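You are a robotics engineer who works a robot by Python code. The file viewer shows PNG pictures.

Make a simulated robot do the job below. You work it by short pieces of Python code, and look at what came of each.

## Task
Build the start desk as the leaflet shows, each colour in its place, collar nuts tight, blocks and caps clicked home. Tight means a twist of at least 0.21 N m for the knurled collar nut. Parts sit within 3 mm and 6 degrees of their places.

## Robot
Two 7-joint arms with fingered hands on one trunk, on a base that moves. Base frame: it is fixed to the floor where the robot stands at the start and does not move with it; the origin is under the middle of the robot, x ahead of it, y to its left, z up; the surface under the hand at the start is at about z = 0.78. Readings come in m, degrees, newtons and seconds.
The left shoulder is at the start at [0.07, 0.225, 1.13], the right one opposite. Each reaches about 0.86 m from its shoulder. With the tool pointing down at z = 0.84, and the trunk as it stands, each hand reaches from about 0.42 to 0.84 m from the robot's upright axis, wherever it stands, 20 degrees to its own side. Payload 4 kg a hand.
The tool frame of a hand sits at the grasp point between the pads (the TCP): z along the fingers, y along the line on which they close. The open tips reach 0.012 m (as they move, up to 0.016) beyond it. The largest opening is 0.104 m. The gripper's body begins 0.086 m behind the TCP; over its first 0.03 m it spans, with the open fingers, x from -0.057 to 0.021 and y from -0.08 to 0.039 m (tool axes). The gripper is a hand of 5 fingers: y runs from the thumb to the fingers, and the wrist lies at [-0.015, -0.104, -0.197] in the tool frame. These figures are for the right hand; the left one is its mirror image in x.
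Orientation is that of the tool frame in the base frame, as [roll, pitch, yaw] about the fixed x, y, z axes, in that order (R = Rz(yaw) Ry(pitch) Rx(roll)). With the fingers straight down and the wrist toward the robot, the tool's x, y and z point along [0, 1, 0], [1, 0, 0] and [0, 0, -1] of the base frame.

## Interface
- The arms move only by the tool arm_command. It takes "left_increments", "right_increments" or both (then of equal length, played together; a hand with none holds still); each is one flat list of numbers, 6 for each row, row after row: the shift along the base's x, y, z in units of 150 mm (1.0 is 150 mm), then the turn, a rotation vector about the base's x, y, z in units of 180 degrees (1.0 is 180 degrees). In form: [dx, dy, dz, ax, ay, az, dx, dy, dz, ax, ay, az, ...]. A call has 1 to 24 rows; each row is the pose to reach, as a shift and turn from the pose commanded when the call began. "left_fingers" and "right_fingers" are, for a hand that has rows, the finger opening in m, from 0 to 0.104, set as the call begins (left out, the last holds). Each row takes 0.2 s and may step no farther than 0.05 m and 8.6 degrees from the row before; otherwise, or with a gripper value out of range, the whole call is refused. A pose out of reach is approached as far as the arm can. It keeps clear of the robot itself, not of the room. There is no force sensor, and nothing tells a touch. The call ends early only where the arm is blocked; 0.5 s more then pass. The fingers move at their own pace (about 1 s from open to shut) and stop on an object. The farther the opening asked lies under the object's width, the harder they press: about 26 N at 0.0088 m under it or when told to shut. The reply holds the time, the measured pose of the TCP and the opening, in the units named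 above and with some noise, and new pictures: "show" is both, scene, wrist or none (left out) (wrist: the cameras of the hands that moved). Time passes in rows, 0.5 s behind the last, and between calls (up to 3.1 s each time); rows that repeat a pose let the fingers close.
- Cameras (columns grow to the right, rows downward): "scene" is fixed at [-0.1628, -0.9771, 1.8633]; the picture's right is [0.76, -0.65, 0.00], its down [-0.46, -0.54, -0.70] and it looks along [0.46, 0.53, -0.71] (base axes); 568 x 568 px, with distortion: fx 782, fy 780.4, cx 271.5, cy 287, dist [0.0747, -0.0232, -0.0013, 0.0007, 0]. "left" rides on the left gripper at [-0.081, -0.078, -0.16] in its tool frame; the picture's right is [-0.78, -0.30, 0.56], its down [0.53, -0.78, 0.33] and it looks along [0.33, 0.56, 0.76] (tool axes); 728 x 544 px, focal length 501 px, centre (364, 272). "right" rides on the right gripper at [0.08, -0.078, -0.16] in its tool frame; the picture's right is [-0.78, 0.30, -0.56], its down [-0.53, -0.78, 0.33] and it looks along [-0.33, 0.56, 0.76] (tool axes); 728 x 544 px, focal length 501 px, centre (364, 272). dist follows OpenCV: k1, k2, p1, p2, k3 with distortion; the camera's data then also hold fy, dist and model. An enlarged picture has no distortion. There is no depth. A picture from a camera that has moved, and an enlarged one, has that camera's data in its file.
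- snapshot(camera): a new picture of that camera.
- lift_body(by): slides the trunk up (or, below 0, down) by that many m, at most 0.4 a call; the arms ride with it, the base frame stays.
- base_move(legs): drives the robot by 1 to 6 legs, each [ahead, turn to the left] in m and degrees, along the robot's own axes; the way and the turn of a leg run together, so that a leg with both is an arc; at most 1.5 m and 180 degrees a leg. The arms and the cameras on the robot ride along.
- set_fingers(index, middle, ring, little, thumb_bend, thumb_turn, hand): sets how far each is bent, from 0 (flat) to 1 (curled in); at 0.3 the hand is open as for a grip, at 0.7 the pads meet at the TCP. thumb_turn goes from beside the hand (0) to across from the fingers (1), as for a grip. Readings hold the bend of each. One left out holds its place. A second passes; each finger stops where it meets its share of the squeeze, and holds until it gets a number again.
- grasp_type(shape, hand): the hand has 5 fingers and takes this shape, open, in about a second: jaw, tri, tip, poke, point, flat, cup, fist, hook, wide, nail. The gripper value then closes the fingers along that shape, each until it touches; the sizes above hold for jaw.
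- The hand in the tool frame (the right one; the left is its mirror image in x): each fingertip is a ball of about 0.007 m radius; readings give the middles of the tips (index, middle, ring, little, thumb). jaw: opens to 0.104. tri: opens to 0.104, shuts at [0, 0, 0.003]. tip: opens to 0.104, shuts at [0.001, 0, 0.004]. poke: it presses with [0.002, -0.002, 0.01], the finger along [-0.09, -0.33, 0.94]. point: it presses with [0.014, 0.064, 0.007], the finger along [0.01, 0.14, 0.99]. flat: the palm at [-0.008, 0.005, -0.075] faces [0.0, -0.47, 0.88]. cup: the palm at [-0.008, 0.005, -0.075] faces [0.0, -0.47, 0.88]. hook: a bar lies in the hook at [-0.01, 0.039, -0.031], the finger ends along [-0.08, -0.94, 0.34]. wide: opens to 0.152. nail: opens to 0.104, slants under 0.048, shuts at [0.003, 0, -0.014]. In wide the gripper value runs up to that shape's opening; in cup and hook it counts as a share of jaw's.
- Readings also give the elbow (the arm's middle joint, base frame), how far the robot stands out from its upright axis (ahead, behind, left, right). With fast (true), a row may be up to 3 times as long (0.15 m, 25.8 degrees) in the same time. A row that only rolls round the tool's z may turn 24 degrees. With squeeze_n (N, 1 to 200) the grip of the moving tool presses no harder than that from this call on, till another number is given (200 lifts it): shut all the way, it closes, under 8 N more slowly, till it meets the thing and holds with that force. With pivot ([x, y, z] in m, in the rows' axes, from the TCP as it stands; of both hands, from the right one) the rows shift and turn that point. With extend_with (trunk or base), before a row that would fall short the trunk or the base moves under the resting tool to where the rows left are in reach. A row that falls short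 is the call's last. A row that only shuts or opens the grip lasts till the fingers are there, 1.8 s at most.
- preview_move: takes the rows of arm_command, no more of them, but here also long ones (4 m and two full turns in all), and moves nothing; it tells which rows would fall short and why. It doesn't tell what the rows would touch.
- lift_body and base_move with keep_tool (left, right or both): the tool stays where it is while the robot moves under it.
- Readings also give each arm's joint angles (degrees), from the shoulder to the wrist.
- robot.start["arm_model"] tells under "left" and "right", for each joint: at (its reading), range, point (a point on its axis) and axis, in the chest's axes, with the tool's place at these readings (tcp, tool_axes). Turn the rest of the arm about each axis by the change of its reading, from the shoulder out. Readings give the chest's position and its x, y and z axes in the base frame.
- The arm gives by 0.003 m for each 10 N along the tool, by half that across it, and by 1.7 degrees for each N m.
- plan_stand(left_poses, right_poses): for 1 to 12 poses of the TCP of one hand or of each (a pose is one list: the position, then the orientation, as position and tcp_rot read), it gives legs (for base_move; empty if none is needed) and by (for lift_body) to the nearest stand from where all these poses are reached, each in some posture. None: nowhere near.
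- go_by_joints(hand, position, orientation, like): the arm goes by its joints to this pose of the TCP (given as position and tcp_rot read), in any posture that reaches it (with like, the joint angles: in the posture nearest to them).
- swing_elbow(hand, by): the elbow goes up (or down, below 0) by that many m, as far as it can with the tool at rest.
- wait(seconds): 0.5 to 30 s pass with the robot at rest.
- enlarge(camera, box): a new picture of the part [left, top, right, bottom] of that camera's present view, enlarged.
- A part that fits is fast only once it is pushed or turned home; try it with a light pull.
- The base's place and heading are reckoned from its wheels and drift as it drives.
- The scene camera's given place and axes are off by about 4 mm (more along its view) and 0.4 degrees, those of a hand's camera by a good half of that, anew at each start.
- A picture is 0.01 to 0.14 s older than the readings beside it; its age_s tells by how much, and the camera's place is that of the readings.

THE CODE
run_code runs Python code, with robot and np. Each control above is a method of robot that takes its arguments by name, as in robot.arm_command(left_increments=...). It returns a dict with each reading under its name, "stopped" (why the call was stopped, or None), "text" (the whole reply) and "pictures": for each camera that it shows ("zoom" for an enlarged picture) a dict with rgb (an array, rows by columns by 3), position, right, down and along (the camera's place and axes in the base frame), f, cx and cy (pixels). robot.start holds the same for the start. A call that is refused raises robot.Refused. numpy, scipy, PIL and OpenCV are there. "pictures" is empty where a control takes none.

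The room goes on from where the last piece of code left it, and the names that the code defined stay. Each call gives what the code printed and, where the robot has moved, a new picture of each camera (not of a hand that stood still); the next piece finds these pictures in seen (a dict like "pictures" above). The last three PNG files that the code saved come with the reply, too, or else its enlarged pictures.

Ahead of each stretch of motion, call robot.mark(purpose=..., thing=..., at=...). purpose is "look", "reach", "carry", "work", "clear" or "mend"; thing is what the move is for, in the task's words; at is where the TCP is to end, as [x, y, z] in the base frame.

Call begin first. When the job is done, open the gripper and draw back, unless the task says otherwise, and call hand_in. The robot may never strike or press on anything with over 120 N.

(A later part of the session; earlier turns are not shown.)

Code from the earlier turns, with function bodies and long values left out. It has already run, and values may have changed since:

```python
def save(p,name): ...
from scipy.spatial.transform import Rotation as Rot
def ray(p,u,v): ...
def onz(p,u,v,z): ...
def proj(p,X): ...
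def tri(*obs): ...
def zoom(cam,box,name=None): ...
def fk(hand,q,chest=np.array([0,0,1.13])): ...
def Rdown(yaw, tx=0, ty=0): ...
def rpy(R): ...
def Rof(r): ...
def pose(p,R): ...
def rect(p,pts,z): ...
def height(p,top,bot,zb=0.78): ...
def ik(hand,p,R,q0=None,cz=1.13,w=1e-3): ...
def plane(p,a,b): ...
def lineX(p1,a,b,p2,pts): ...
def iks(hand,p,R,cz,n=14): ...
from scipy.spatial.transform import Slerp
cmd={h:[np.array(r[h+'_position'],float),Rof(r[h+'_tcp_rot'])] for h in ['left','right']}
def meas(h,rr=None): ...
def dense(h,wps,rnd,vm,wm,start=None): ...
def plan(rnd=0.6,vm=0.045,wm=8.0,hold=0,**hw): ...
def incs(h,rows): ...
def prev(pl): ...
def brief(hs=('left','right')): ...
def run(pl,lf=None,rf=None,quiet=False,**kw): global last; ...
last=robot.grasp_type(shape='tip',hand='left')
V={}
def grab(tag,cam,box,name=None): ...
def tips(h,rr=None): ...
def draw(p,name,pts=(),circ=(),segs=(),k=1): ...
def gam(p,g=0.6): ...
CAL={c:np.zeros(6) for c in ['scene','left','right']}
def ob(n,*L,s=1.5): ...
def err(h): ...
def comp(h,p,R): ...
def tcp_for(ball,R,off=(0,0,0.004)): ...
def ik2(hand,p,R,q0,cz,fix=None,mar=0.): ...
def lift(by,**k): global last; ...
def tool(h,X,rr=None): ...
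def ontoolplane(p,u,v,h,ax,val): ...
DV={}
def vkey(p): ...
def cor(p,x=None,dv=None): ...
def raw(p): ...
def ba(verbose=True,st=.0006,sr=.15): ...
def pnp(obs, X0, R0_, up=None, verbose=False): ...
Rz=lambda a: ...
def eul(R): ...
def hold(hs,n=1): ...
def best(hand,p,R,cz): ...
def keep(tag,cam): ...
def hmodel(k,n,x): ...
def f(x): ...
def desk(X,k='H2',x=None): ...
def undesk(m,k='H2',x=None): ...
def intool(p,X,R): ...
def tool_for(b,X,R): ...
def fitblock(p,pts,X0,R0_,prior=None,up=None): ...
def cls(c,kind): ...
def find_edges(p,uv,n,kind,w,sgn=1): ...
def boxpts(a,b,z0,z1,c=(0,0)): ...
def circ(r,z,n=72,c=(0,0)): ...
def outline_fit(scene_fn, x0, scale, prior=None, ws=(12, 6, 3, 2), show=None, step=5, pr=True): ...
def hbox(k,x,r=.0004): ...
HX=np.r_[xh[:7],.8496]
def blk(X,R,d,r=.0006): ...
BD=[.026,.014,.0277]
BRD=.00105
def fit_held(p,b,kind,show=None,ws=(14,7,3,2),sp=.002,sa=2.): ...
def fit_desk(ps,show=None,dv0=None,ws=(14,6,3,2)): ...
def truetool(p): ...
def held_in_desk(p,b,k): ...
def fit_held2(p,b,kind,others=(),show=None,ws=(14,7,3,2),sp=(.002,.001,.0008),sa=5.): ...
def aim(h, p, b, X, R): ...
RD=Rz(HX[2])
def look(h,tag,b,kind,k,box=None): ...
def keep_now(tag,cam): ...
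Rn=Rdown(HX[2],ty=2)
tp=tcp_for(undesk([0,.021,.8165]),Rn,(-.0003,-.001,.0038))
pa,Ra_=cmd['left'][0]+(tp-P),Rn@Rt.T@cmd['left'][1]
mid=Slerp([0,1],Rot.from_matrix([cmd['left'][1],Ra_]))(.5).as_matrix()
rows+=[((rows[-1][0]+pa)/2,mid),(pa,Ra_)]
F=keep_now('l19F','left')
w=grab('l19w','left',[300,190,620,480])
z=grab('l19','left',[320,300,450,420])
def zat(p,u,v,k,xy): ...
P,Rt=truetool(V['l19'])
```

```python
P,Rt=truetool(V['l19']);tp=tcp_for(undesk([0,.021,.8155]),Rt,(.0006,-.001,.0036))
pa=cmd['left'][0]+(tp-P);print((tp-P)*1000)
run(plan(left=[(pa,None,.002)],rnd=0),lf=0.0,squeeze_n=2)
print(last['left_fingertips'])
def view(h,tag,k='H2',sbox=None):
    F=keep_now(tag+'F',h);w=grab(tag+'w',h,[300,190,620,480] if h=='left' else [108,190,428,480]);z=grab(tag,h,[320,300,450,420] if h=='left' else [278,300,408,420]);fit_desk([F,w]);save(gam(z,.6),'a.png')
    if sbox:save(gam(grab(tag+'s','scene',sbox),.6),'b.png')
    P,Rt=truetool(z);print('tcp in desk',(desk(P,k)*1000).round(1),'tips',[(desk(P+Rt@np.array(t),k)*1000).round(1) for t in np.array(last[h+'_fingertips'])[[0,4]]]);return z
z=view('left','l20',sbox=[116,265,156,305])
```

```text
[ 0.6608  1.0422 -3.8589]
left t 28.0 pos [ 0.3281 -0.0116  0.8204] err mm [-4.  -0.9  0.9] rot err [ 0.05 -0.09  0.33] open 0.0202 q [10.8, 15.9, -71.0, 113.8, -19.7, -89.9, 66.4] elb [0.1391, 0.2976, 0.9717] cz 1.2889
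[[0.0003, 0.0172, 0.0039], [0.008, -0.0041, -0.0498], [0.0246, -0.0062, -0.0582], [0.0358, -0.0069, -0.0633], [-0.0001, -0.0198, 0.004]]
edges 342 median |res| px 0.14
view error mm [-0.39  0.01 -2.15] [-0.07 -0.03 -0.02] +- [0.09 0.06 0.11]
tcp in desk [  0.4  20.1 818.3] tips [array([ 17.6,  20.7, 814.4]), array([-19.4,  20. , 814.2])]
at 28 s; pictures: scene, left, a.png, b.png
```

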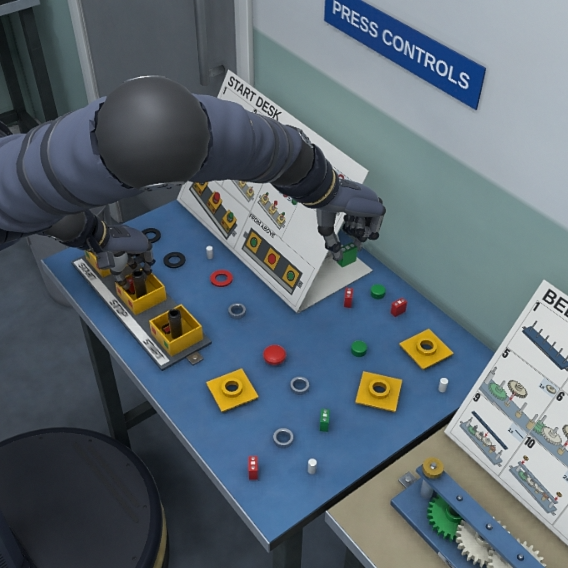

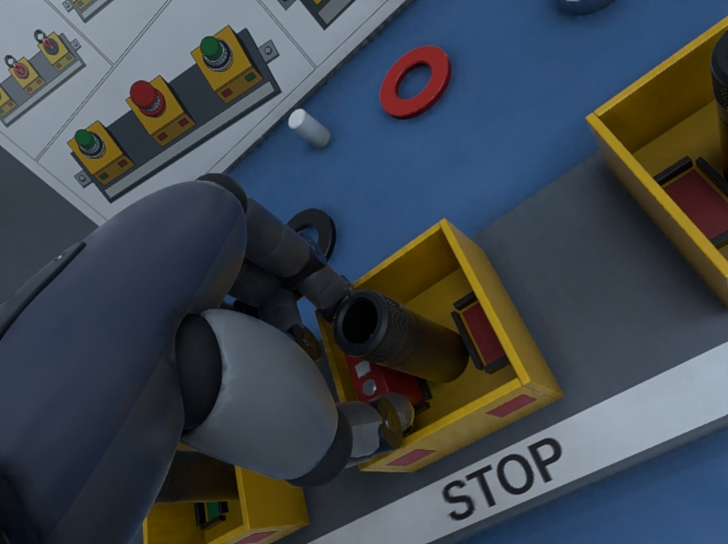

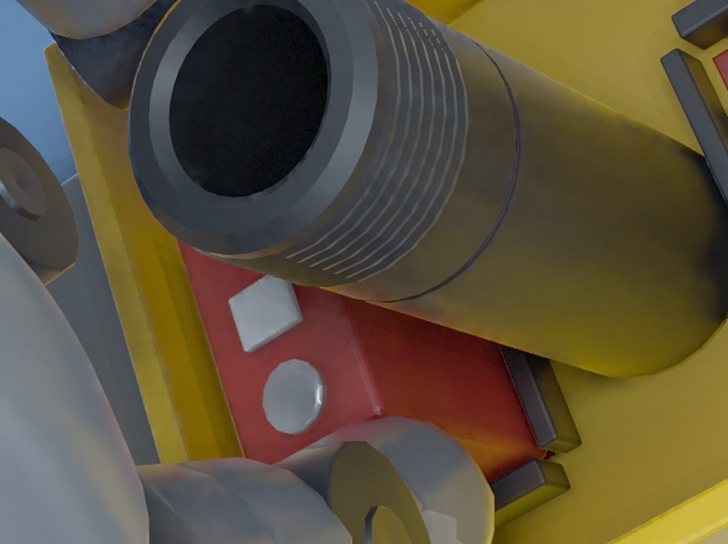

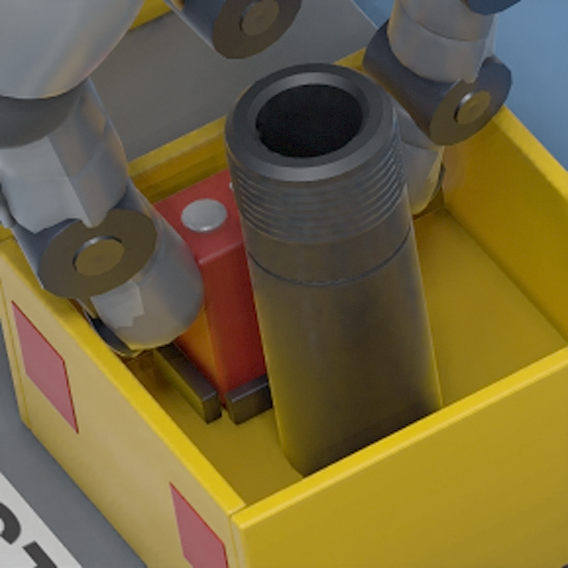

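```python
robot.mark(purpose='work',thing='red block, press home',at=[0.328,-0.0116,0.818])
c0=cmd['left'][0].copy();R_=cmd['left'][1]
run({'left':[(c0,R_),(c0+[0,0,-.002],R_),(c0+[0,0,-.0045],R_),(c0+[0,0,-.007],R_)]},lf=0.0,squeeze_n=26)
z=view('left','l21',sbox=[116,265,156,305])
```

```text
left t 29.2 pos [ 0.3288 -0.0101  0.8191] err mm [-3.3  0.6  6.6] rot err [-0.17 -0.48  0.41] open 0.019 q [11.4, 16.2, -71.8, 113.5, -19.8, -89.7, 67.6] elb [0.1415, 0.2975, 0.9745] cz 1.2889
edges 348 median |res| px 0.12
view error mm [-0.89  0.04 -1.34] [-0.07 -0.   -0.03] +- [0.09 0.06 0.12]
tcp in desk [  0.5  21.6 817.8] tips [array([ 16.7,  20.2, 814.1]), array([-17.7,  21.9, 814.9])]
at 29 s; pictures: scene, a.png, b.png
```

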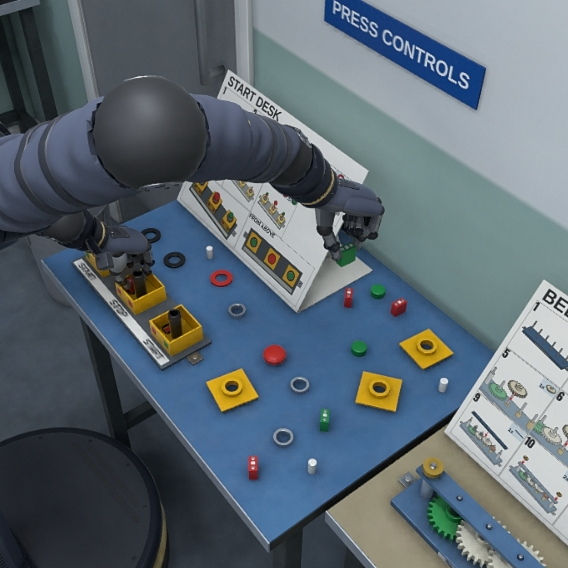

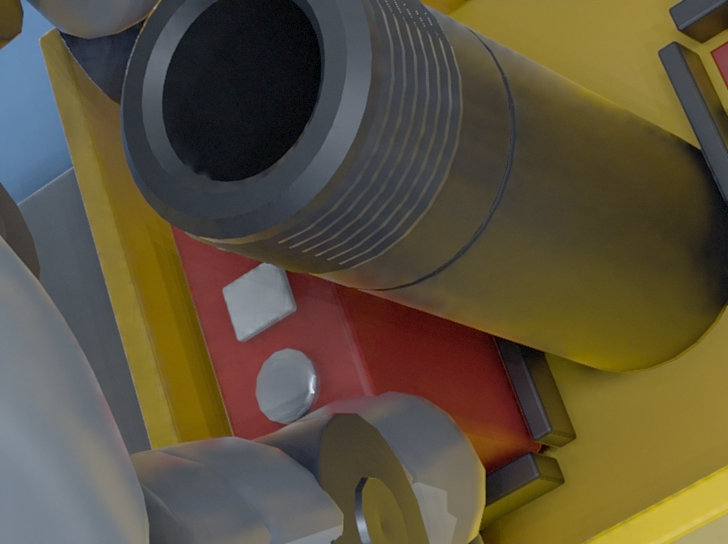

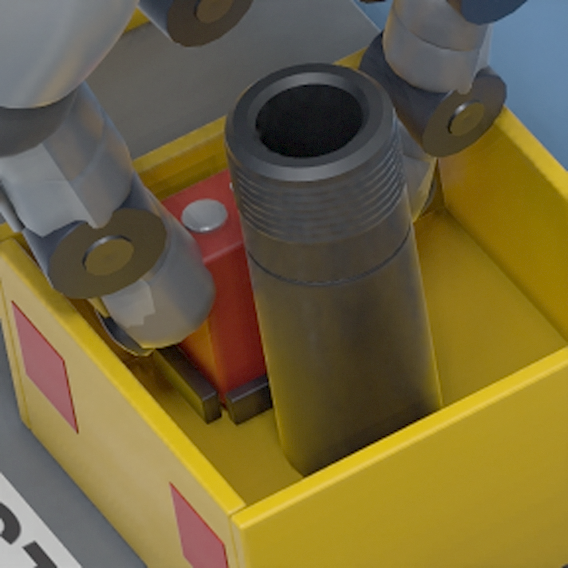

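```python
robot.mark(purpose='work',thing='red block, light pull',at=[0.328,-0.0116,0.823])
run({'left':[(c0+[0,0,-.002],R_),(c0+[0,0,.0005],R_),(c0+[0,0,.003],R_)]},lf=0.0,squeeze_n=3)
z=view('left','l22',sbox=[116,265,156,305])
```

```text
left t 30.3 pos [ 0.3291 -0.0115  0.8218] err mm [-3.  -0.8 -0.7] rot err [0.16 0.   0.23] open 0.0213 q [11.4, 16.2, -71.5, 114.2, -19.2, -90.5, 66.8] elb [0.1415, 0.2975, 0.9745] cz 1.2887
edges 354 median |res| px 0.11
view error mm [-1.75 -1.14 -0.5 ] [-0.14 -0.02 -0.03] +- [0.09 0.06 0.11]
tcp in desk [  0.1  19.  821.3] tips [array([ 17.2,  18.7, 816.7]), array([-18.5,  18.7, 818.5])]
at 30 s; pictures: scene, a.png, b.png
```

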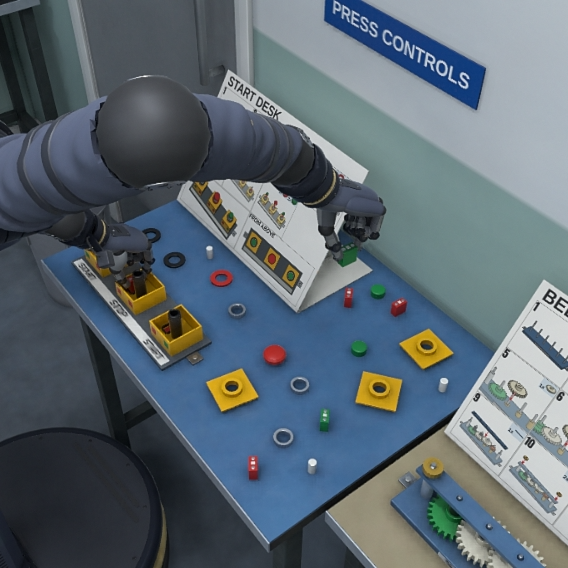

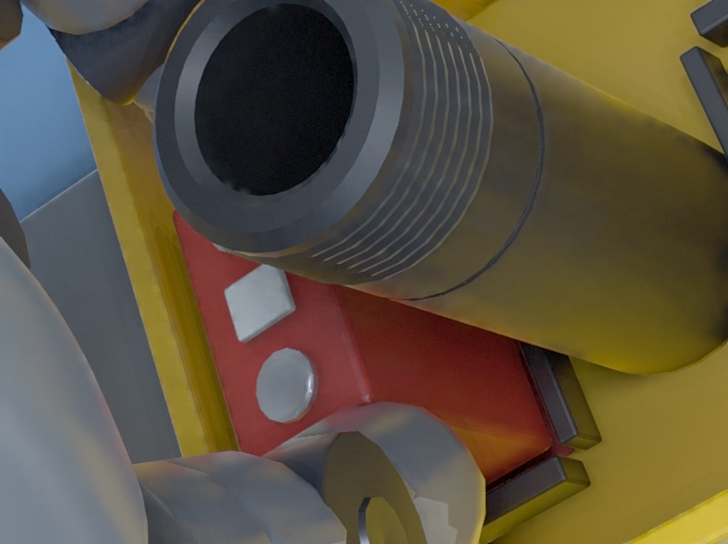

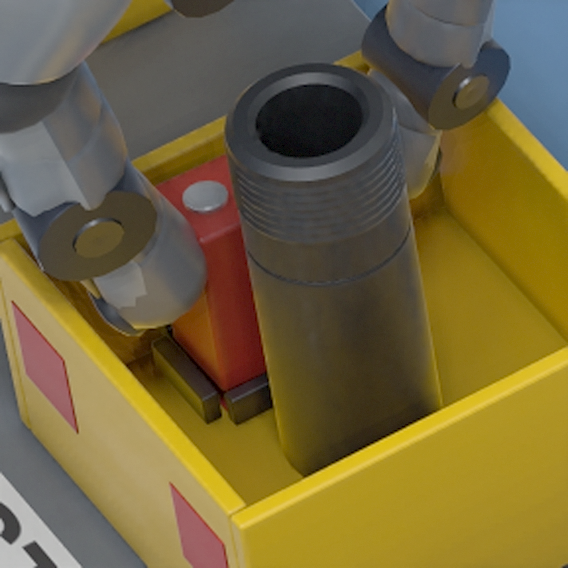

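```python
def aty(p,u,v,k,y):
    o,d=ray(cor(p),u,v);od=desk(o,k);dd=RD.T@d;return (od+dd*(y-od[1])/dd[1])*1000
s21=V['l21s']
for y in [.011,.013]:
    print('index DIP hub',aty(s21,465,118,'H2',y),'disc low',aty(s21,445,158,'H2',y),'disc out',aty(s21,505,100,'H2',y))
    print('thumb IP hub',aty(s21,108,256,'H2',y),'disc low',aty(s21,100,297,'H2',y),'disc out',aty(s21,48,265,'H2',y))
print('hand cam: thumb hub',aty(V['l21'],372,515,'H2',.0125))
print('screw',zat(V['l19s'] if 'l19s' in V else V['s19'],204,214,'H2',(-.008,.021)),zat(s21,204,214,'H2',(-.008,.021)),zat(V['l22s'],205,195,'H2',(-.008,.021)))
print('white hand cam',zat(V['l20'],265,314,'H2',(0,.021)),zat(V['l21'],260,302,'H2',(0,.021)),zat(V['l22'],260,302,'H2',(0,.021)))
grab('t1','left',[560,90,728,300]);save(gam(V['t1'],.5),'a.png')
```

```text
index DIP hub [ 26.9476  11.     825.2947] disc low [ 23.1664  11.     820.0524] disc out [ 33.1046  11.     825.0156]
thumb IP hub [-26.3942  11.     831.5905] disc low [-28.5698  11.     825.2799] disc out [-34.7878  11.     835.024 ]
index DIP hub [ 27.8669  13.     823.1897] disc low [ 24.0779  13.     817.9367] disc out [ 34.0363  13.     822.91  ]
thumb IP hub [-25.5833  13.     829.4983] disc low [-27.7632  13.     823.1748] disc out [-33.9939  13.     832.9387]
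hand cam: thumb hub [-24.1569  12.5    828.2549]
screw [ -7.93  20.97 820.32] [ -7.93  20.97 820.32] [ -7.4   20.75 823.73]
white hand cam [ -0.32  21.27 819.72] [ -0.16  21.14 819.6 ] [ -0.19  21.16 823.64]
at 30 s; pictures: a.png
```

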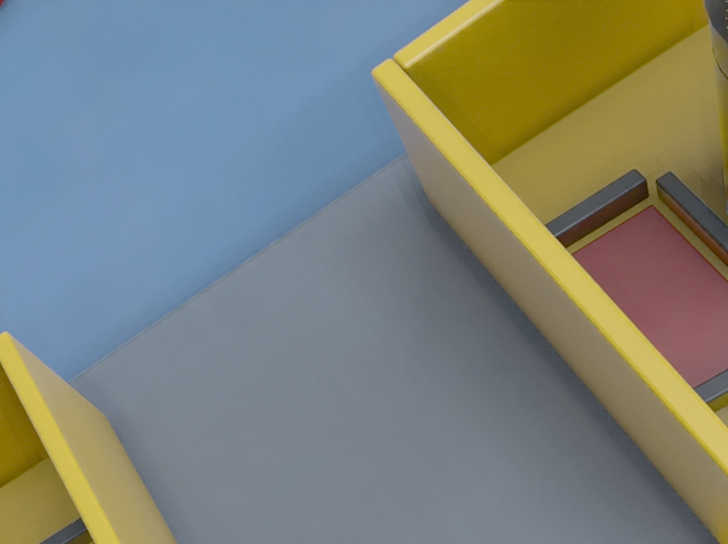

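```python
robot.mark(purpose='mend',thing='red block, lift clear and set in again',at=[0.328,-0.0116,0.828])
c1=cmd['left'][0].copy()
run({'left':[(c1+[0,0,.003],R_),(c1+[0,0,.007],R_)]},lf=0.0,squeeze_n=10)
F=keep_now('l23F','left');w=grab('l23w','left',[300,190,620,480]);z=grab('l23','left',[320,300,450,420]);fit_desk([F,w])
P,Rt=truetool(z);Pp,Rp=truetool(V['l22'])
b0=((undesk([0,.021,.8222])-Pp)@Rp,Rp.T@RD)
s_=grab('l23s','scene',[116,260,156,300])
bL=fit_held2(z,b0,'red',others=[s_],show={'a.png':z,'b.png':s_},sp=(.001,.0006,.0005),sa=3.)
X,e=held_in_desk(z,bL,'H2');print('top',X*1000,e)
```

```text
left t 31.1 pos [ 0.3294 -0.0099  0.83  ] err mm [-2.7  0.8  0.5] rot err [0.06 0.01 0.23] open 0.0195 q [11.7, 16.0, -71.2, 115.3, -19.0, -91.7, 66.1] elb [0.1407, 0.2979, 0.9736] cz 1.2888
edges 315 median |res| px 0.13
view error mm [-1.36  0.56 -1.94] [-0.07 -0.01 -0.12] +- [0.13 0.07 0.13]
edges 62 median |res| px 0.14
held shift mm [-2.4   1.3  -0.29] [-0.1  0.3 -0.9] +- [0.28 0.33 0.43] [2.3 0.7 0.5] at [-0.4   1.19 -1.11]
top [  1.7926  21.945  829.1451] [-0.1  0.3 -1. ]
at 31 s; pictures: scene, left, a.png, b.png
```

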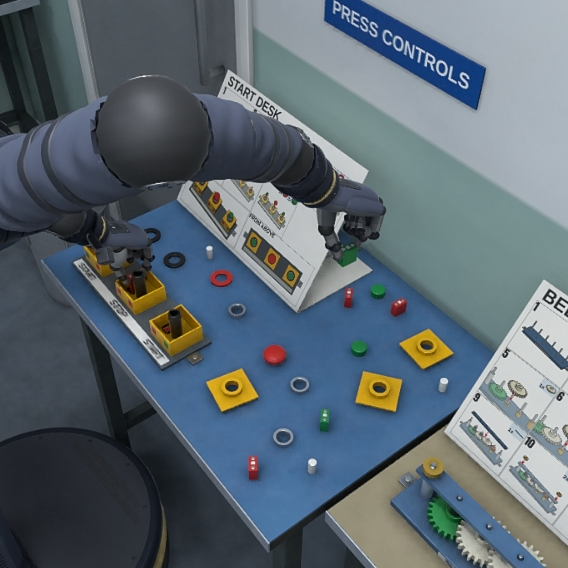

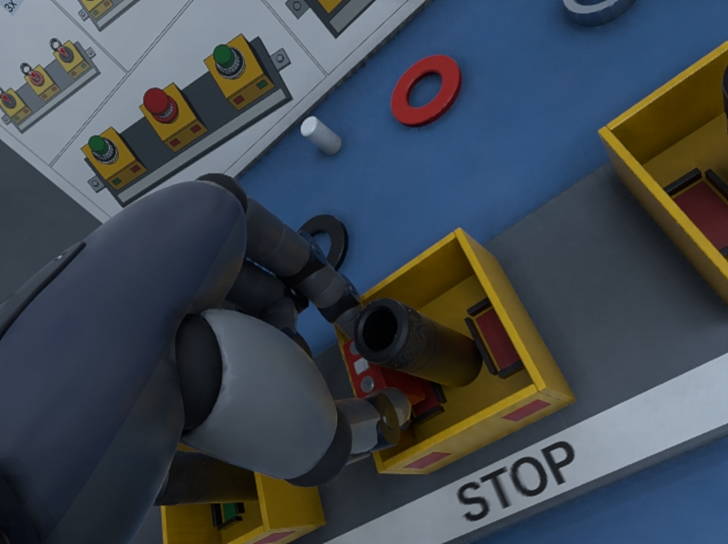

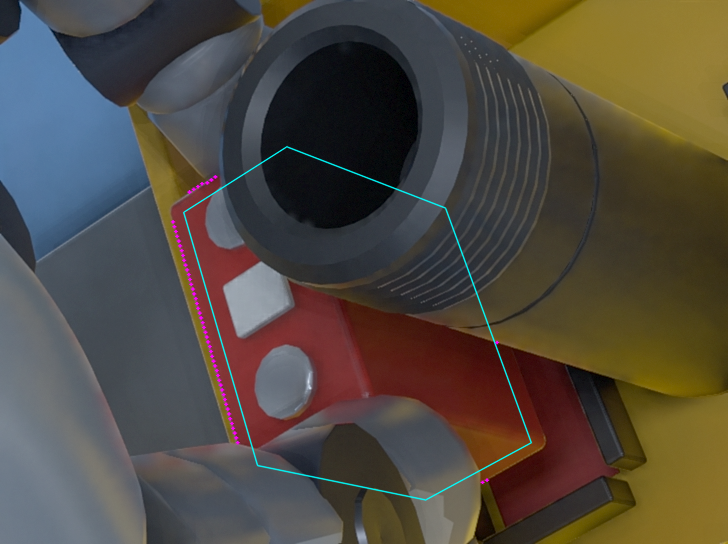

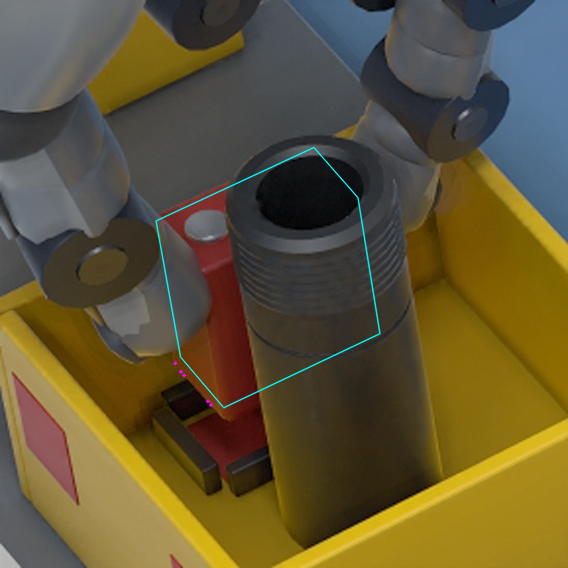

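```python
Pw=(undesk([-.00019,.02116,.82364])-Pp)@Rp
print('tcp now',desk(P)*1000,'then',desk(Pp)*1000,'white now (rigid)',desk(P+Rt@Pw)*1000,'seen',desk(onz(cor(z),258,299,(P+Rt@Pw)[2]))*1000)
zb_=(P+Rt@Pw)[2]-.0014-.0277+.0004
print('foot corner',desk(onz(cor(z),545,443,zb_))*1000,'scene',desk(onz(cor(s_),227,418,zb_))*1000)
```

```text
tcp now [  0.6051  22.3804 828.0531] then [  0.1259  19.0303 821.2992] white now (rigid) [  0.2931  24.5121 830.3927] seen [  1.5579  21.7994 830.3927]
foot corner [-10.778   15.293  801.6927] scene [-10.6771  14.9114 801.6927]
at 31 s; pictures: none, as the robot has not moved
```

```python
seenk=set()
for k,p in V.items():
    if p['cam']!='scene' and vkey(p) not in seenk:
        seenk.add(vkey(p));P,Rt=p['tool'];A=np.stack([p['right'],p['down'],p['along']],1)
        print(k,p['cam'],(((p['position']-P)@Rt)*1000).round(2),np.degrees(Rot.from_matrix(Rt.T@A).as_rotvec()).round(2),p['age_s'])
for k in ['l22F','l22w','l22','l23F','l23w','l23','l21F','l21w','l21']:print(k,V[k]['position'],DV.get(vkey(V[k])))
```

```text
r1 right [  80.54  -77.99 -159.06] [-38.78  38.47 143.56] 0.05
l1 left [ -78.78  -76.98 -157.33] [ -38.67  -38.54 -143.61] 0.027
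r2 right [  80.19  -78.08 -160.75] [-38.62  38.6  143.6 ] 0.025
l2 left [ -77.14  -76.84 -157.7 ] [ -38.57  -38.43 -143.79] 0.035
l4 left [ -80.39  -77.14 -157.5 ] [ -38.73  -38.57 -143.57] 0.018
r4 right [  80.47  -79.16 -160.37] [-38.47  38.63 143.42] 0.041
l5 left [ -78.14  -77.13 -159.14] [ -38.72  -38.27 -143.61] 0.033
l6 left [ -80.1   -78.4  -157.93] [ -38.82  -38.46 -143.49] 0.048
r6 right [  79.38  -79.3  -158.6 ] [-38.64  38.45 143.53] 0.038
l7 left [ -81.77  -77.43 -158.45] [ -38.7   -38.49 -143.61] 0.047
r7 right [  78.96  -80.9  -159.63] [-38.64  38.54 143.61] 0.036
R8 right [  79.64  -79.11 -160.31] [-38.43  38.49 143.67] 0.041
l12 left [ -80.46  -78.06 -160.11] [ -38.43  -38.81 -143.63] 0.026
l15F left [ -81.8   -78.13 -160.52] [ -38.65  -38.57 -143.6 ] 0.025
l16F left [ -82.03  -76.93 -159.79] [ -38.63  -38.49 -143.5 ] 0.025
l17F left [ -80.49  -76.12 -157.66] [ -38.31  -38.31 -143.71] 0.024
t1 left [ -78.48  -76.55 -158.13] [ -38.62  -38.51 -143.63] 0.037
l18F left [ -82.01  -76.68 -159.21] [ -38.77  -38.38 -143.55] 0.041
l19F left [ -81.02  -77.2  -158.76] [ -38.75  -38.43 -143.45] 0.04
l20F left [ -80.41  -77.31 -159.89] [ -38.49  -38.59 -143.53] 0.039
l21F left [ -81.85  -77.7  -159.09] [ -38.62  -38.56 -143.63] 0.021
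l23F left [ -81.9   -76.06 -158.71] [ -38.76  -38.6  -143.7 ] 0.02
l22F [ 0.2475 -0.0917  0.9765] [-0.0018 -0.0011 -0.0005 -0.0024 -0.0003 -0.0006]
l22w [ 0.2475 -0.0917  0.9765] [-0.0018 -0.0011 -0.0005 -0.0024 -0.0003 -0.0006]
l22 [ 0.2475 -0.0917  0.9765] [-0.0018 -0.0011 -0.0005 -0.0024 -0.0003 -0.0006]
l23F [ 0.2481 -0.0933  0.9853] [-0.0014  0.0006 -0.0019 -0.0012 -0.0001 -0.0022]
l23w [ 0.2481 -0.0933  0.9853] [-0.0014  0.0006 -0.0019 -0.0012 -0.0001 -0.0022]
l23 [ 0.2481 -0.0933  0.9853] [-0.0014  0.0006 -0.0019 -0.0012 -0.0001 -0.0022]
l21F [ 0.2448 -0.093   0.9744] [-0.0009  0.     -0.0013 -0.0013 -0.     -0.0005]
l21w [ 0.2448 -0.093   0.9744] [-0.0009  0.     -0.0013 -0.0013 -0.     -0.0005]
l21 [ 0.2448 -0.093   0.9744] [-0.0009  0.     -0.0013 -0.0013 -0.     -0.0005]
at 31 s; pictures: none, as the robot has not moved
```

```python
MT={'left':np.array([-.0807,-.0776,-.1595]),'right':np.array([.0802,-.0783,-.1600])};MR={}
for h in MT:
    seenk={}
    for k,p in V.items():
        if p['cam']==h:seenk[vkey(p)]=Rot.from_matrix(p['tool'][1].T@np.stack([p['right'],p['down'],p['along']],1))
    MR[h]=Rot.concatenate(list(seenk.values())).mean().as_matrix()
def settool(p):
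    if p['cam']=='scene':return p
    A=np.stack([p['right'],p['down'],p['along']],1);U,_,Vt=np.linalg.svd(A);Rt=U@Vt@MR[p['cam']].T
    p['tool']=(np.array(p['position'])-Rt@MT[p['cam']],Rt);return p
for p in V.values():settool(p)
def grab(tag,cam,box,name=None):
    p=dict(zoom(cam,box,name));p['cam']=cam;settool(p)
    if cam!='scene':p['cmd']=(cmd[cam][0].copy(),cmd[cam][1].copy())
    V[tag]=p;return p
def keep_now(tag,cam):
    p=dict(robot.snapshot(camera=cam)['pictures'][cam]);p['cam']=cam;settool(p)
    if cam!='scene':p['cmd']=(cmd[cam][0].copy(),cmd[cam][1].copy())
    V[tag]=p;return p
FIX=[(V['rt']['tool'][0]+V['rt']['tool'][1]@[-.0003,.0311,.004],V['rt'],338,288,6),(V['lt']['tool'][0]+V['lt']['tool'][1]@[-.0003,.0312,.0037],V['lt'],372,263,6)]
for h,t in [('right',FIX[0]),('left',FIX[1])]:
    q=raw(t[1]);d=(t[0]-q['position'])@q['along'];print(h,'index tip off mm',(proj(q,t[0])[0]-t[2:4])*d/q['f']*1000,CAL[h])
cm={'l12':[.3296,-.0055,.8515],'l15':[.3299,-.0063,.8248],'l16':[.3293,-.0073,.8202],'l18':[.3293,-.0073,.8202],'l19':[.3315,-.0117,.8233],'l20':[.3321,-.0107,.8195],'l22':[.3321,-.0107,.8225],'l23':[.3321,-.0107,.8295]}
for k,c in cm.items():print(k,'true-cmd',((truetool(V[k])[0]-c)*1000).round(2),'desk',(desk(truetool(V[k])[0])*1000).round(2))
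```

```text
right index tip off mm [-0.1364 -0.1582] [-0.0002  0.0002  0.0004  0.0005  0.0038 -0.0007]
left index tip off mm [-0.5681  1.1581] [ 0.0022 -0.0001  0.0002 -0.0022  0.0004 -0.0008]
l12 true-cmd [-2.56 -1.22 -2.92] desk [ -0.57  24.92 848.58]
l15 true-cmd [-2.35 -0.79 -2.32] desk [ -0.04  24.59 822.48]
l16 true-cmd [-2.43 -0.43 -2.25] desk [ -0.67  23.9  817.95]
l18 true-cmd [-2.43  0.13 -3.41] desk [ -0.71  24.46 816.79]
l19 true-cmd [-3.42 -0.87 -0.95] desk [  0.85  19.15 822.35]
l20 true-cmd [-3.87 -1.02 -0.94] desk [  0.95  20.01 818.56]
l22 true-cmd [-3.59  0.22 -2.52] desk [  1.15  21.27 819.98]
l23 true-cmd [-2.49  0.31 -2.11] desk [  2.24  21.43 827.39]
at 31 s; pictures: none, as the robot has not moved
```

```python
CAL['left']=CAL['left']+[-.0005,.0010,0,0,0,0]
def shift(h,d):return cmd[h][0]+RD@np.array(d,float)
p1=shift('left',[-.0013,-.0004,0])
run({'left':[(p1+[0,0,-.004],R_),(p1+[0,0,-.0065],R_),(p1+[0,0,-.0088],R_)]})
z=view('left','l24',sbox=[116,265,156,305])
```

```text
left t 32.2 pos [ 0.3282 -0.0108  0.8219] err mm [-2.6  0.2  1.2] rot err [0.06 0.01 0.33] open 0.0198 q [11.2, 16.1, -71.4, 114.1, -19.5, -90.3, 66.7] elb [0.1396, 0.2977, 0.9729] cz 1.2888
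edges 352 median |res| px 0.12
view error mm [-0.5  -0.72 -1.54] [-0.09 -0.03 -0.11] +- [0.09 0.06 0.11]
tcp in desk [  1.4  20.1 819.3] tips [array([ 18.5,  19.7, 814.7]), array([-17.2,  19.7, 816.4])]
at 32 s; pictures: scene, left, a.png, b.png
```

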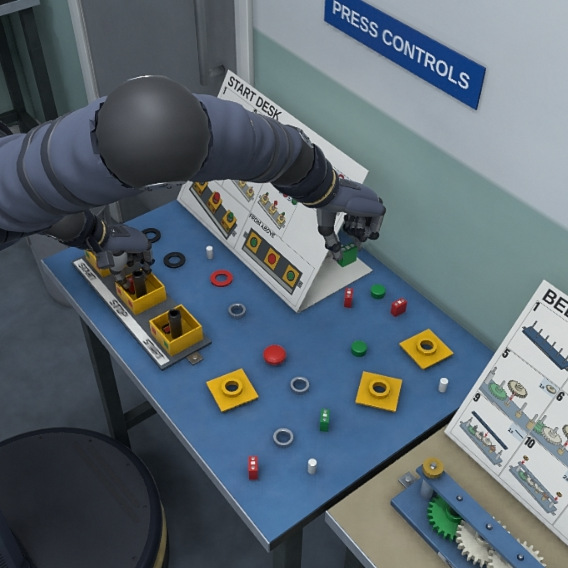

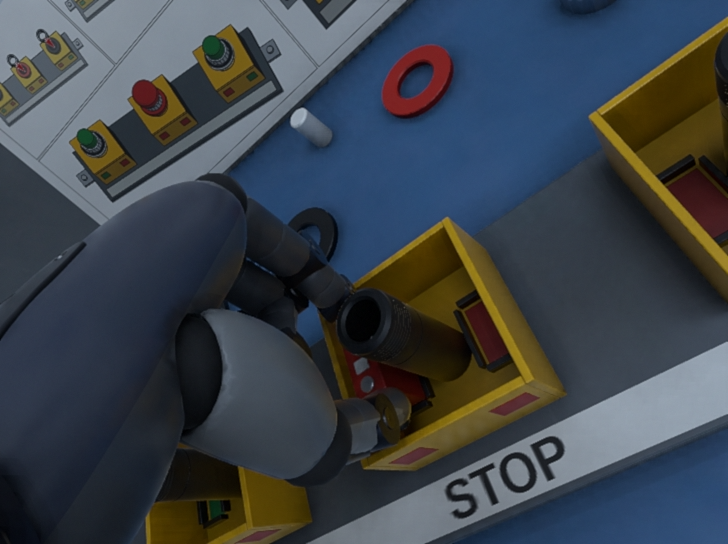

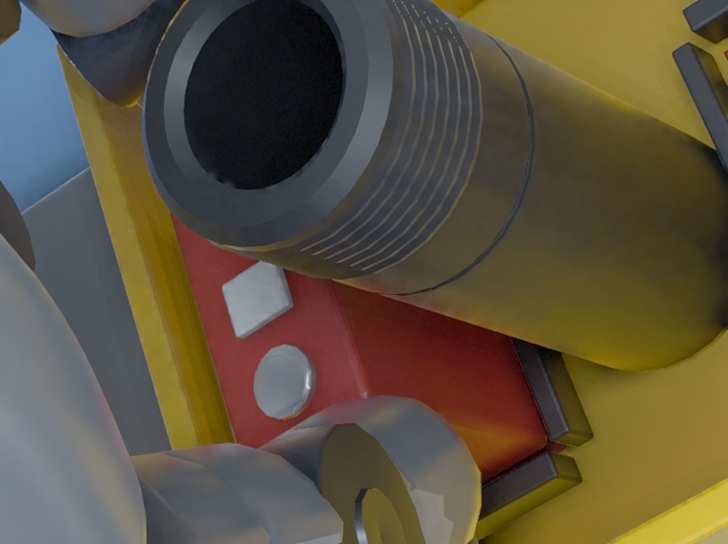

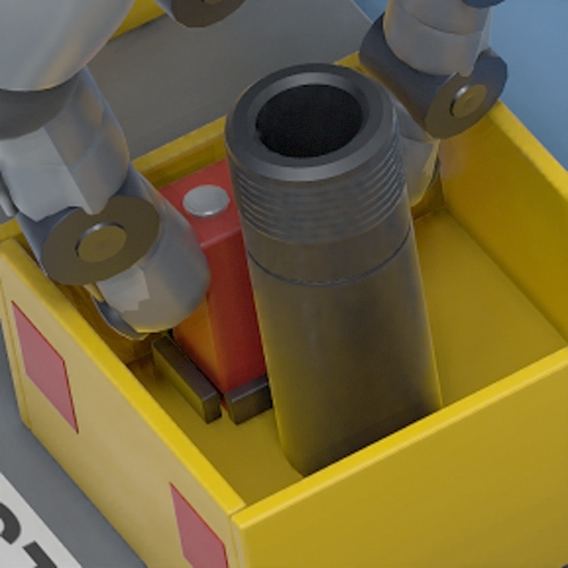

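```python
robot.mark(purpose='work',thing='red block, press home from above',at=[0.328,-0.0105,0.828])
c0=cmd['left'][0].copy()   # true TCP about 818.7 here
up=shift('left',[-.0008,.001,.0145])
run({'left':[(c0+[0,0,.001],R_),(c0+[0,0,.008],R_),(up,R_)]},lf=0.027,squeeze_n=200)
z=view('left','l25',sbox=[116,260,156,300]);print('white',[ (proj(cor(z),undesk([0,.021,zz]))[0]).round(0) for zz in (.8197,.8187)])
```

```text
left t 33.3 pos [ 0.3268 -0.0093  0.8345] err mm [-3.3  0.6 -0.7] rot err [0.06 0.01 0.33] open 0.0264 q [11.3, 15.9, -71.0, 116.4, -19.3, -92.5, 65.5] elb [0.1379, 0.2969, 0.973] cz 1.2888
edges 338 median |res| px 0.13
view error mm [ 0.55 -0.72 -1.27] [-0.1  -0.02 -0.1 ] +- [0.14 0.08 0.12]
tcp in desk [ -0.1  20.7 832.6] tips [array([ 20.7,  20.6, 828.8]), array([-22. ,  21.1, 830.4])]
white [array([367., 311.]), array([374., 313.])]
at 33 s; pictures: scene, left, a.png, b.png
```

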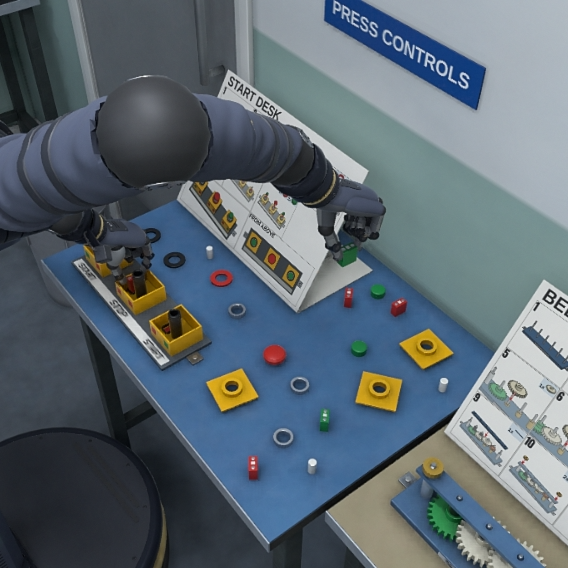

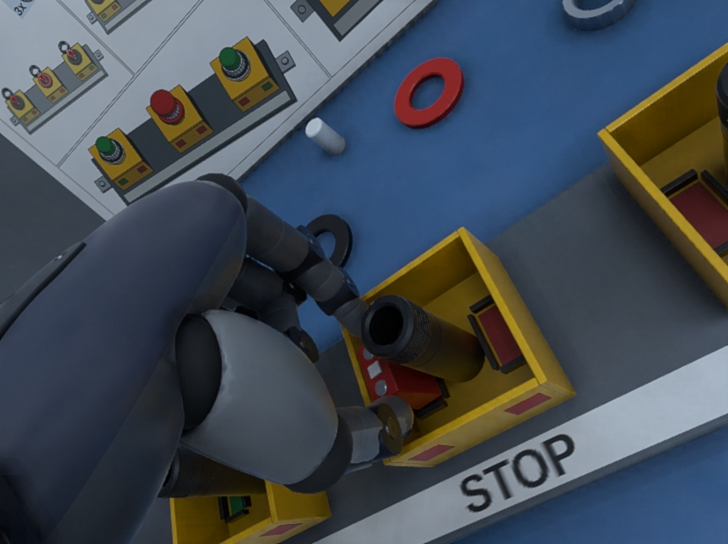

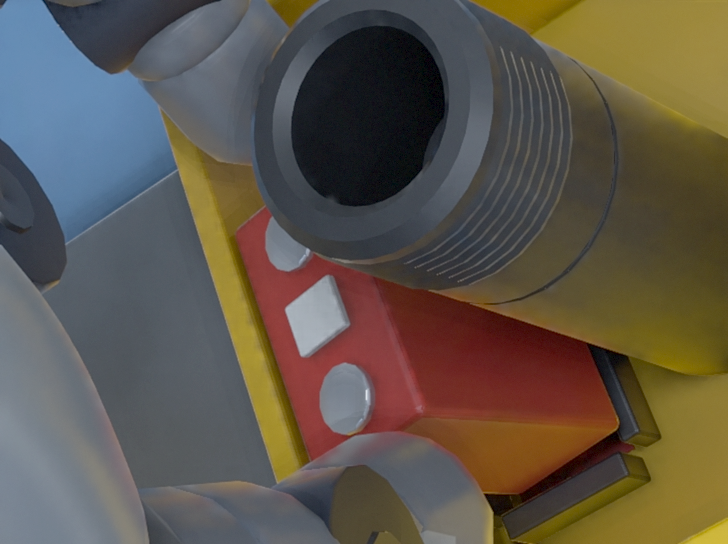

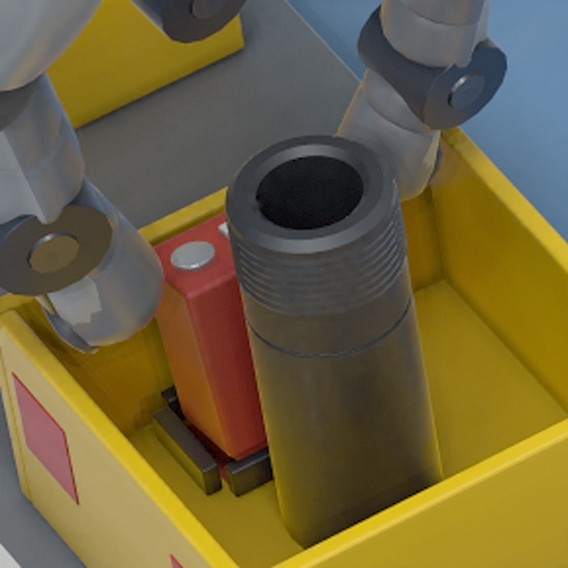

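```python
q=cor(V['l25']);qs=cor(V['l25s']);a,b=.0127,.0067
X,R=pnp([(q,(-a,-b,-.0003),421,418),(q,(a,b,-.0003),236,233),(q,(0,0,.0014),317,315),(q,(-a,-b,-.0274),619,429),(qs,(-a,-b,-.0003),186,292),(qs,(-a,-b,-.0274),233,461)],undesk([0,.022,.823]),RD,verbose=True)
print(desk(X)*1000,eul(RD.T@R),'bottom',desk(X+R@[0,0,-.0277])*1000)
def fit_free(ps,X0,R0_,kind,show=None,sp=.001,sa=3):
    def sc(x):
        B=blk(X0+x[:3],Rot.from_rotvec(x[3:]).as_matrix()@R0_,BD,BRD);return [(p,cor(p),B,BRD,kind,1) for p in ps]
    sg=np.array([sp]*3+[np.radians(sa)]*3);x,sd=outline_fit(sc,np.zeros(6),sg,prior=lambda x:x/sg*.6,ws=(8,4,2),show=show)
    return X0+x[:3],Rot.from_rotvec(x[3:]).as_matrix()@R0_
X,R=fit_free([V['l25'],V['l25s']],X,R,'red',show={'a.png':V['l25']})
print(desk(X)*1000,eul(RD.T@R),'bottom',desk(X+R@[0,0,-.0277])*1000,'inner edge',desk(X+R@[0,-.007,-.0277])*1000,'outer edge',desk(X+R@[0,.007,-.0277])*1000)
```

```text
res px [ 0.1 -2.6  1.6 -1.9 -6.   2.1  1.3 -0.8 -1.1  6.3 -2.6 -0.8]
[  0.4932  24.2267 822.1345] [-11.   -0.2  -0.7] bottom [  0.5186  18.9318 794.9452]
edges 104 median |res| px 0.15
[  0.4088  23.7851 823.1961] [-11.    0.5   0.3] bottom [  0.2231  18.5033 796.005 ] inner edge [  0.2743  11.6319 797.3394] outer edge [  0.1718  25.3748 794.6706]
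at 33 s; pictures: a.png
```

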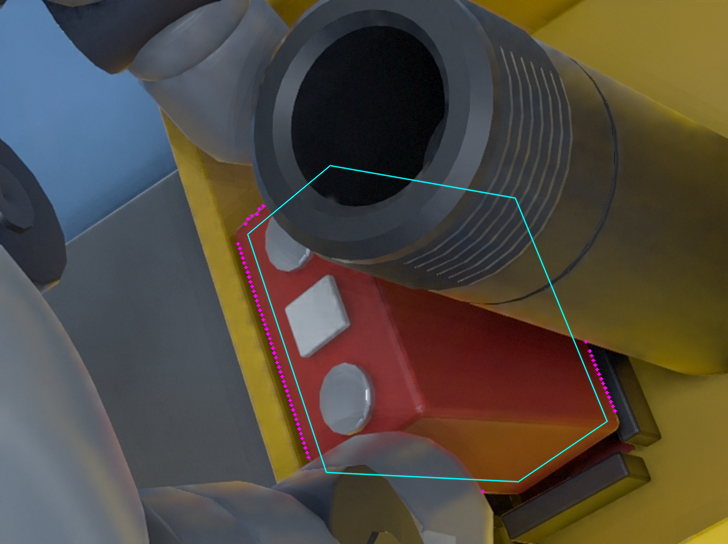

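```python
robot.mark(purpose='mend',thing='red block, set upright in its socket',at=[0.328,-0.009,0.824])
Xb,Rb_=X,R
P,Rt=truetool(V['l25']);tp=tcp_for(undesk([.0003,.0224,.8187]),Rt,(0,-.0007,.0036))
pa=cmd['left'][0]+(tp-P);print((tp-P)*1000)
run(plan(left=[(pa,None,.006)],rnd=0))
run(hold(['left'],1),lf=0.0,squeeze_n=12)
z=view('left','l26',sbox=[116,260,156,300])
P,Rt=truetool(z);bL=fit_held2(z,((Xb-P)@Rt,Rt.T@Rb_),'red',others=[V['l26s']],show={'a.png':z},sp=(.0007,.0007,.0005),sa=3.)
X,e=held_in_desk(z,bL,'H2');print('top',X*1000,e)
```

```text
[  1.1951   1.5258 -10.3017]
left t 34.1 pos [ 0.3283 -0.0086  0.8248] err mm [-3.  -0.2 -0.1] rot err [0.06 0.01 0.33] open 0.0264 q [11.0, 16.2, -71.0, 114.9, -19.5, -90.7, 66.1] elb [0.1366, 0.3015, 0.9737] cz 1.2888
left t 35.2 pos [ 0.3286 -0.0084  0.8244] err mm [-2.7 -0.  -0.5] rot err [ 0.15 -0.1   0.22] open 0.0201 q [11.0, 16.3, -71.0, 114.8, -19.5, -90.7, 66.1] elb [0.1366, 0.3015, 0.9737] cz 1.2888
edges 359 median |res| px 0.13
view error mm [-0.85 -1.43 -2.3 ] [-0.12 -0.03 -0.04] +- [0.11 0.06 0.11]
tcp in desk [  1.6  21.9 822.6] tips [array([ 19.4,  22.4, 818.8]), array([-16.8,  21.2, 819.5])]
edges 91 median |res| px 0.17
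held shift mm [ 0.13  0.5  -0.49] [-0.5  0.8 -0.5] +- [0.19 0.39 0.31] [0.3 0.9 0.8] at [ 2.   -0.7  -1.06]
top [  0.9062  23.8967 823.6941] [-11.5   1.2  -0.3]
at 35 s; pictures: scene, left, b.png, a.png
```

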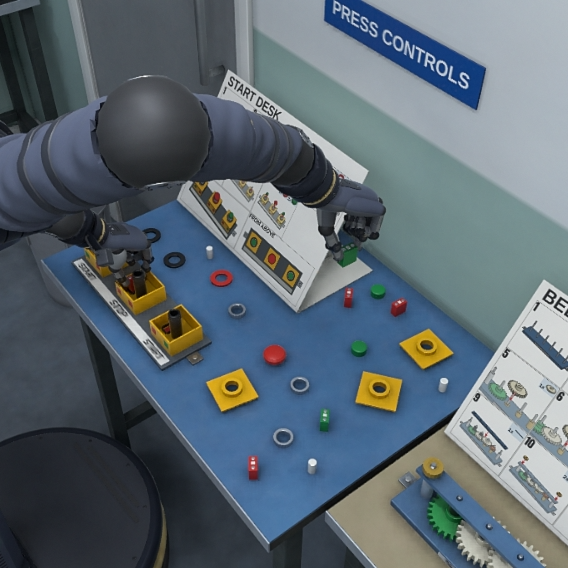

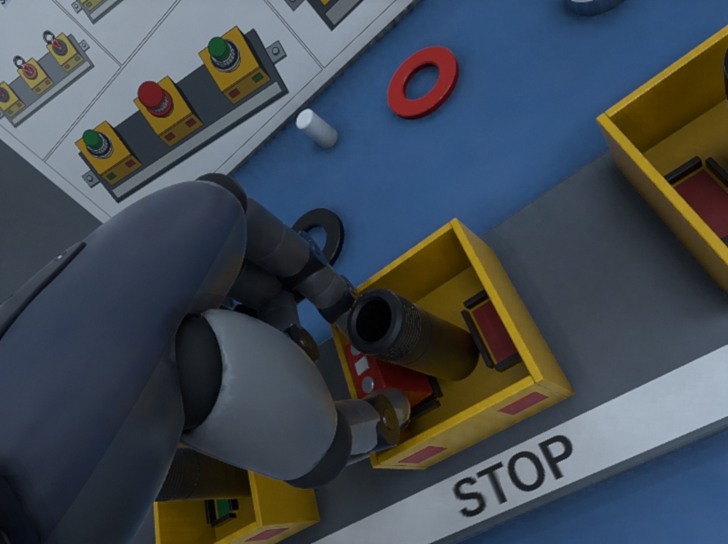

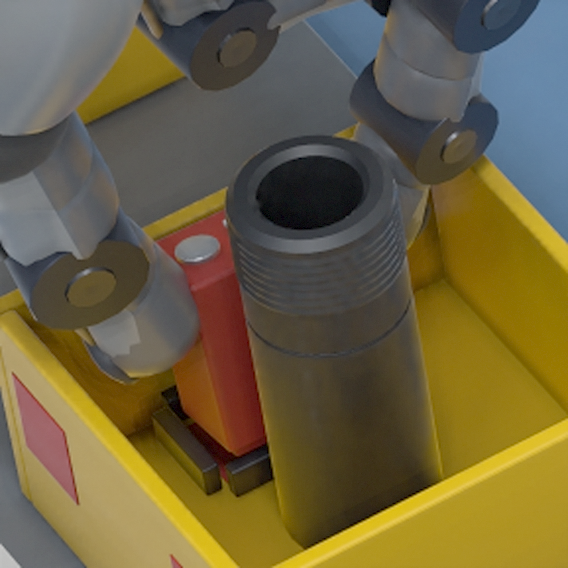

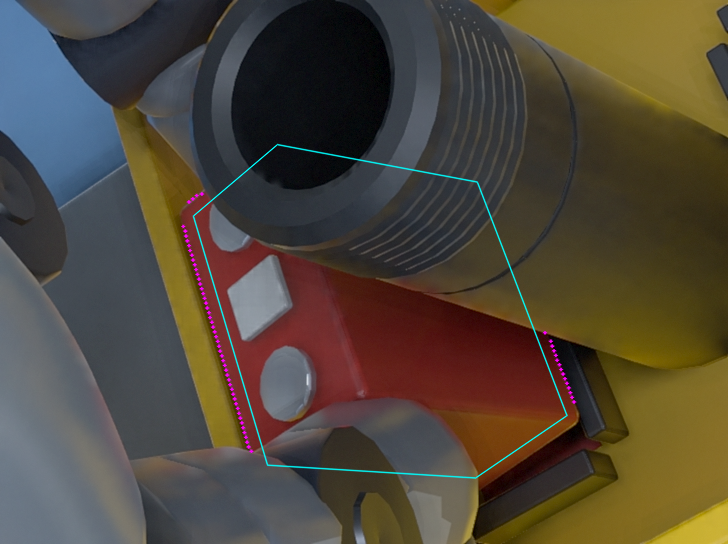

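```python
pa,Ra_=aim('left',z,bL,undesk([0,.021,.8252]),RD)
c0,R0c=cmd['left'];mid=Slerp([0,1],Rot.from_matrix([R0c,Ra_]))(.5).as_matrix()
run({'left':[(c0+[0,0,.002],R0c),((c0+pa)/2+[0,0,.0015],mid),(pa,Ra_)]})
z=view('left','l27',sbox=[116,260,156,300])
b_=fit_held2(z,bL,'red',others=[V['l27s']],show={'a.png':z},sp=(.0005,.0005,.0003),sa=2.)
for b in (bL,b_):
    X,e=held_in_desk(z,b,'H2');R=Rot.from_euler('xyz',e,degrees=True).as_matrix();print('top',X*1000,'bottom',(X+R@[0,0,-.0277])*1000,e)
```

```text
left t 36.3 pos [ 0.3266 -0.0117  0.8251] err mm [-3.6 -0.7 -0.9] rot err [-0.08  0.07  0.18] open 0.0199 q [13.7, 10.2, -75.7, 109.3, -24.9, -100.9, 62.3] elb [0.1531, 0.2641, 0.9743] cz 1.2888
edges 375 median |res| px 0.18
view error mm [-0.94 -0.73 -1.62] [-0.03  0.03  0.04] +- [0.1  0.05 0.1 ]
tcp in desk [  0.5  19.1 824.1] tips [array([ 18.3,  20.3, 820.8]), array([-18.1,  21.1, 820.9])]
edges 55 median |res| px 0.26
held shift mm [ 0.34  0.03 -0.06] [-1.3 -0.1 -0.4] +- [0.19 0.37 0.28] [0.6 0.9 0.9] at [ 2.34 -0.66 -1.13]
top [ -0.251   20.8324 825.613 ] bottom [ -0.3477  20.7841 797.9132] [-0.1  0.2 -0. ]
top [ -0.2208  21.1466 825.7539] bottom [ -0.2738  20.4702 798.0622] [-1.4  0.1 -0.4]
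at 36 s; pictures: scene, left, b.png, a.png
```

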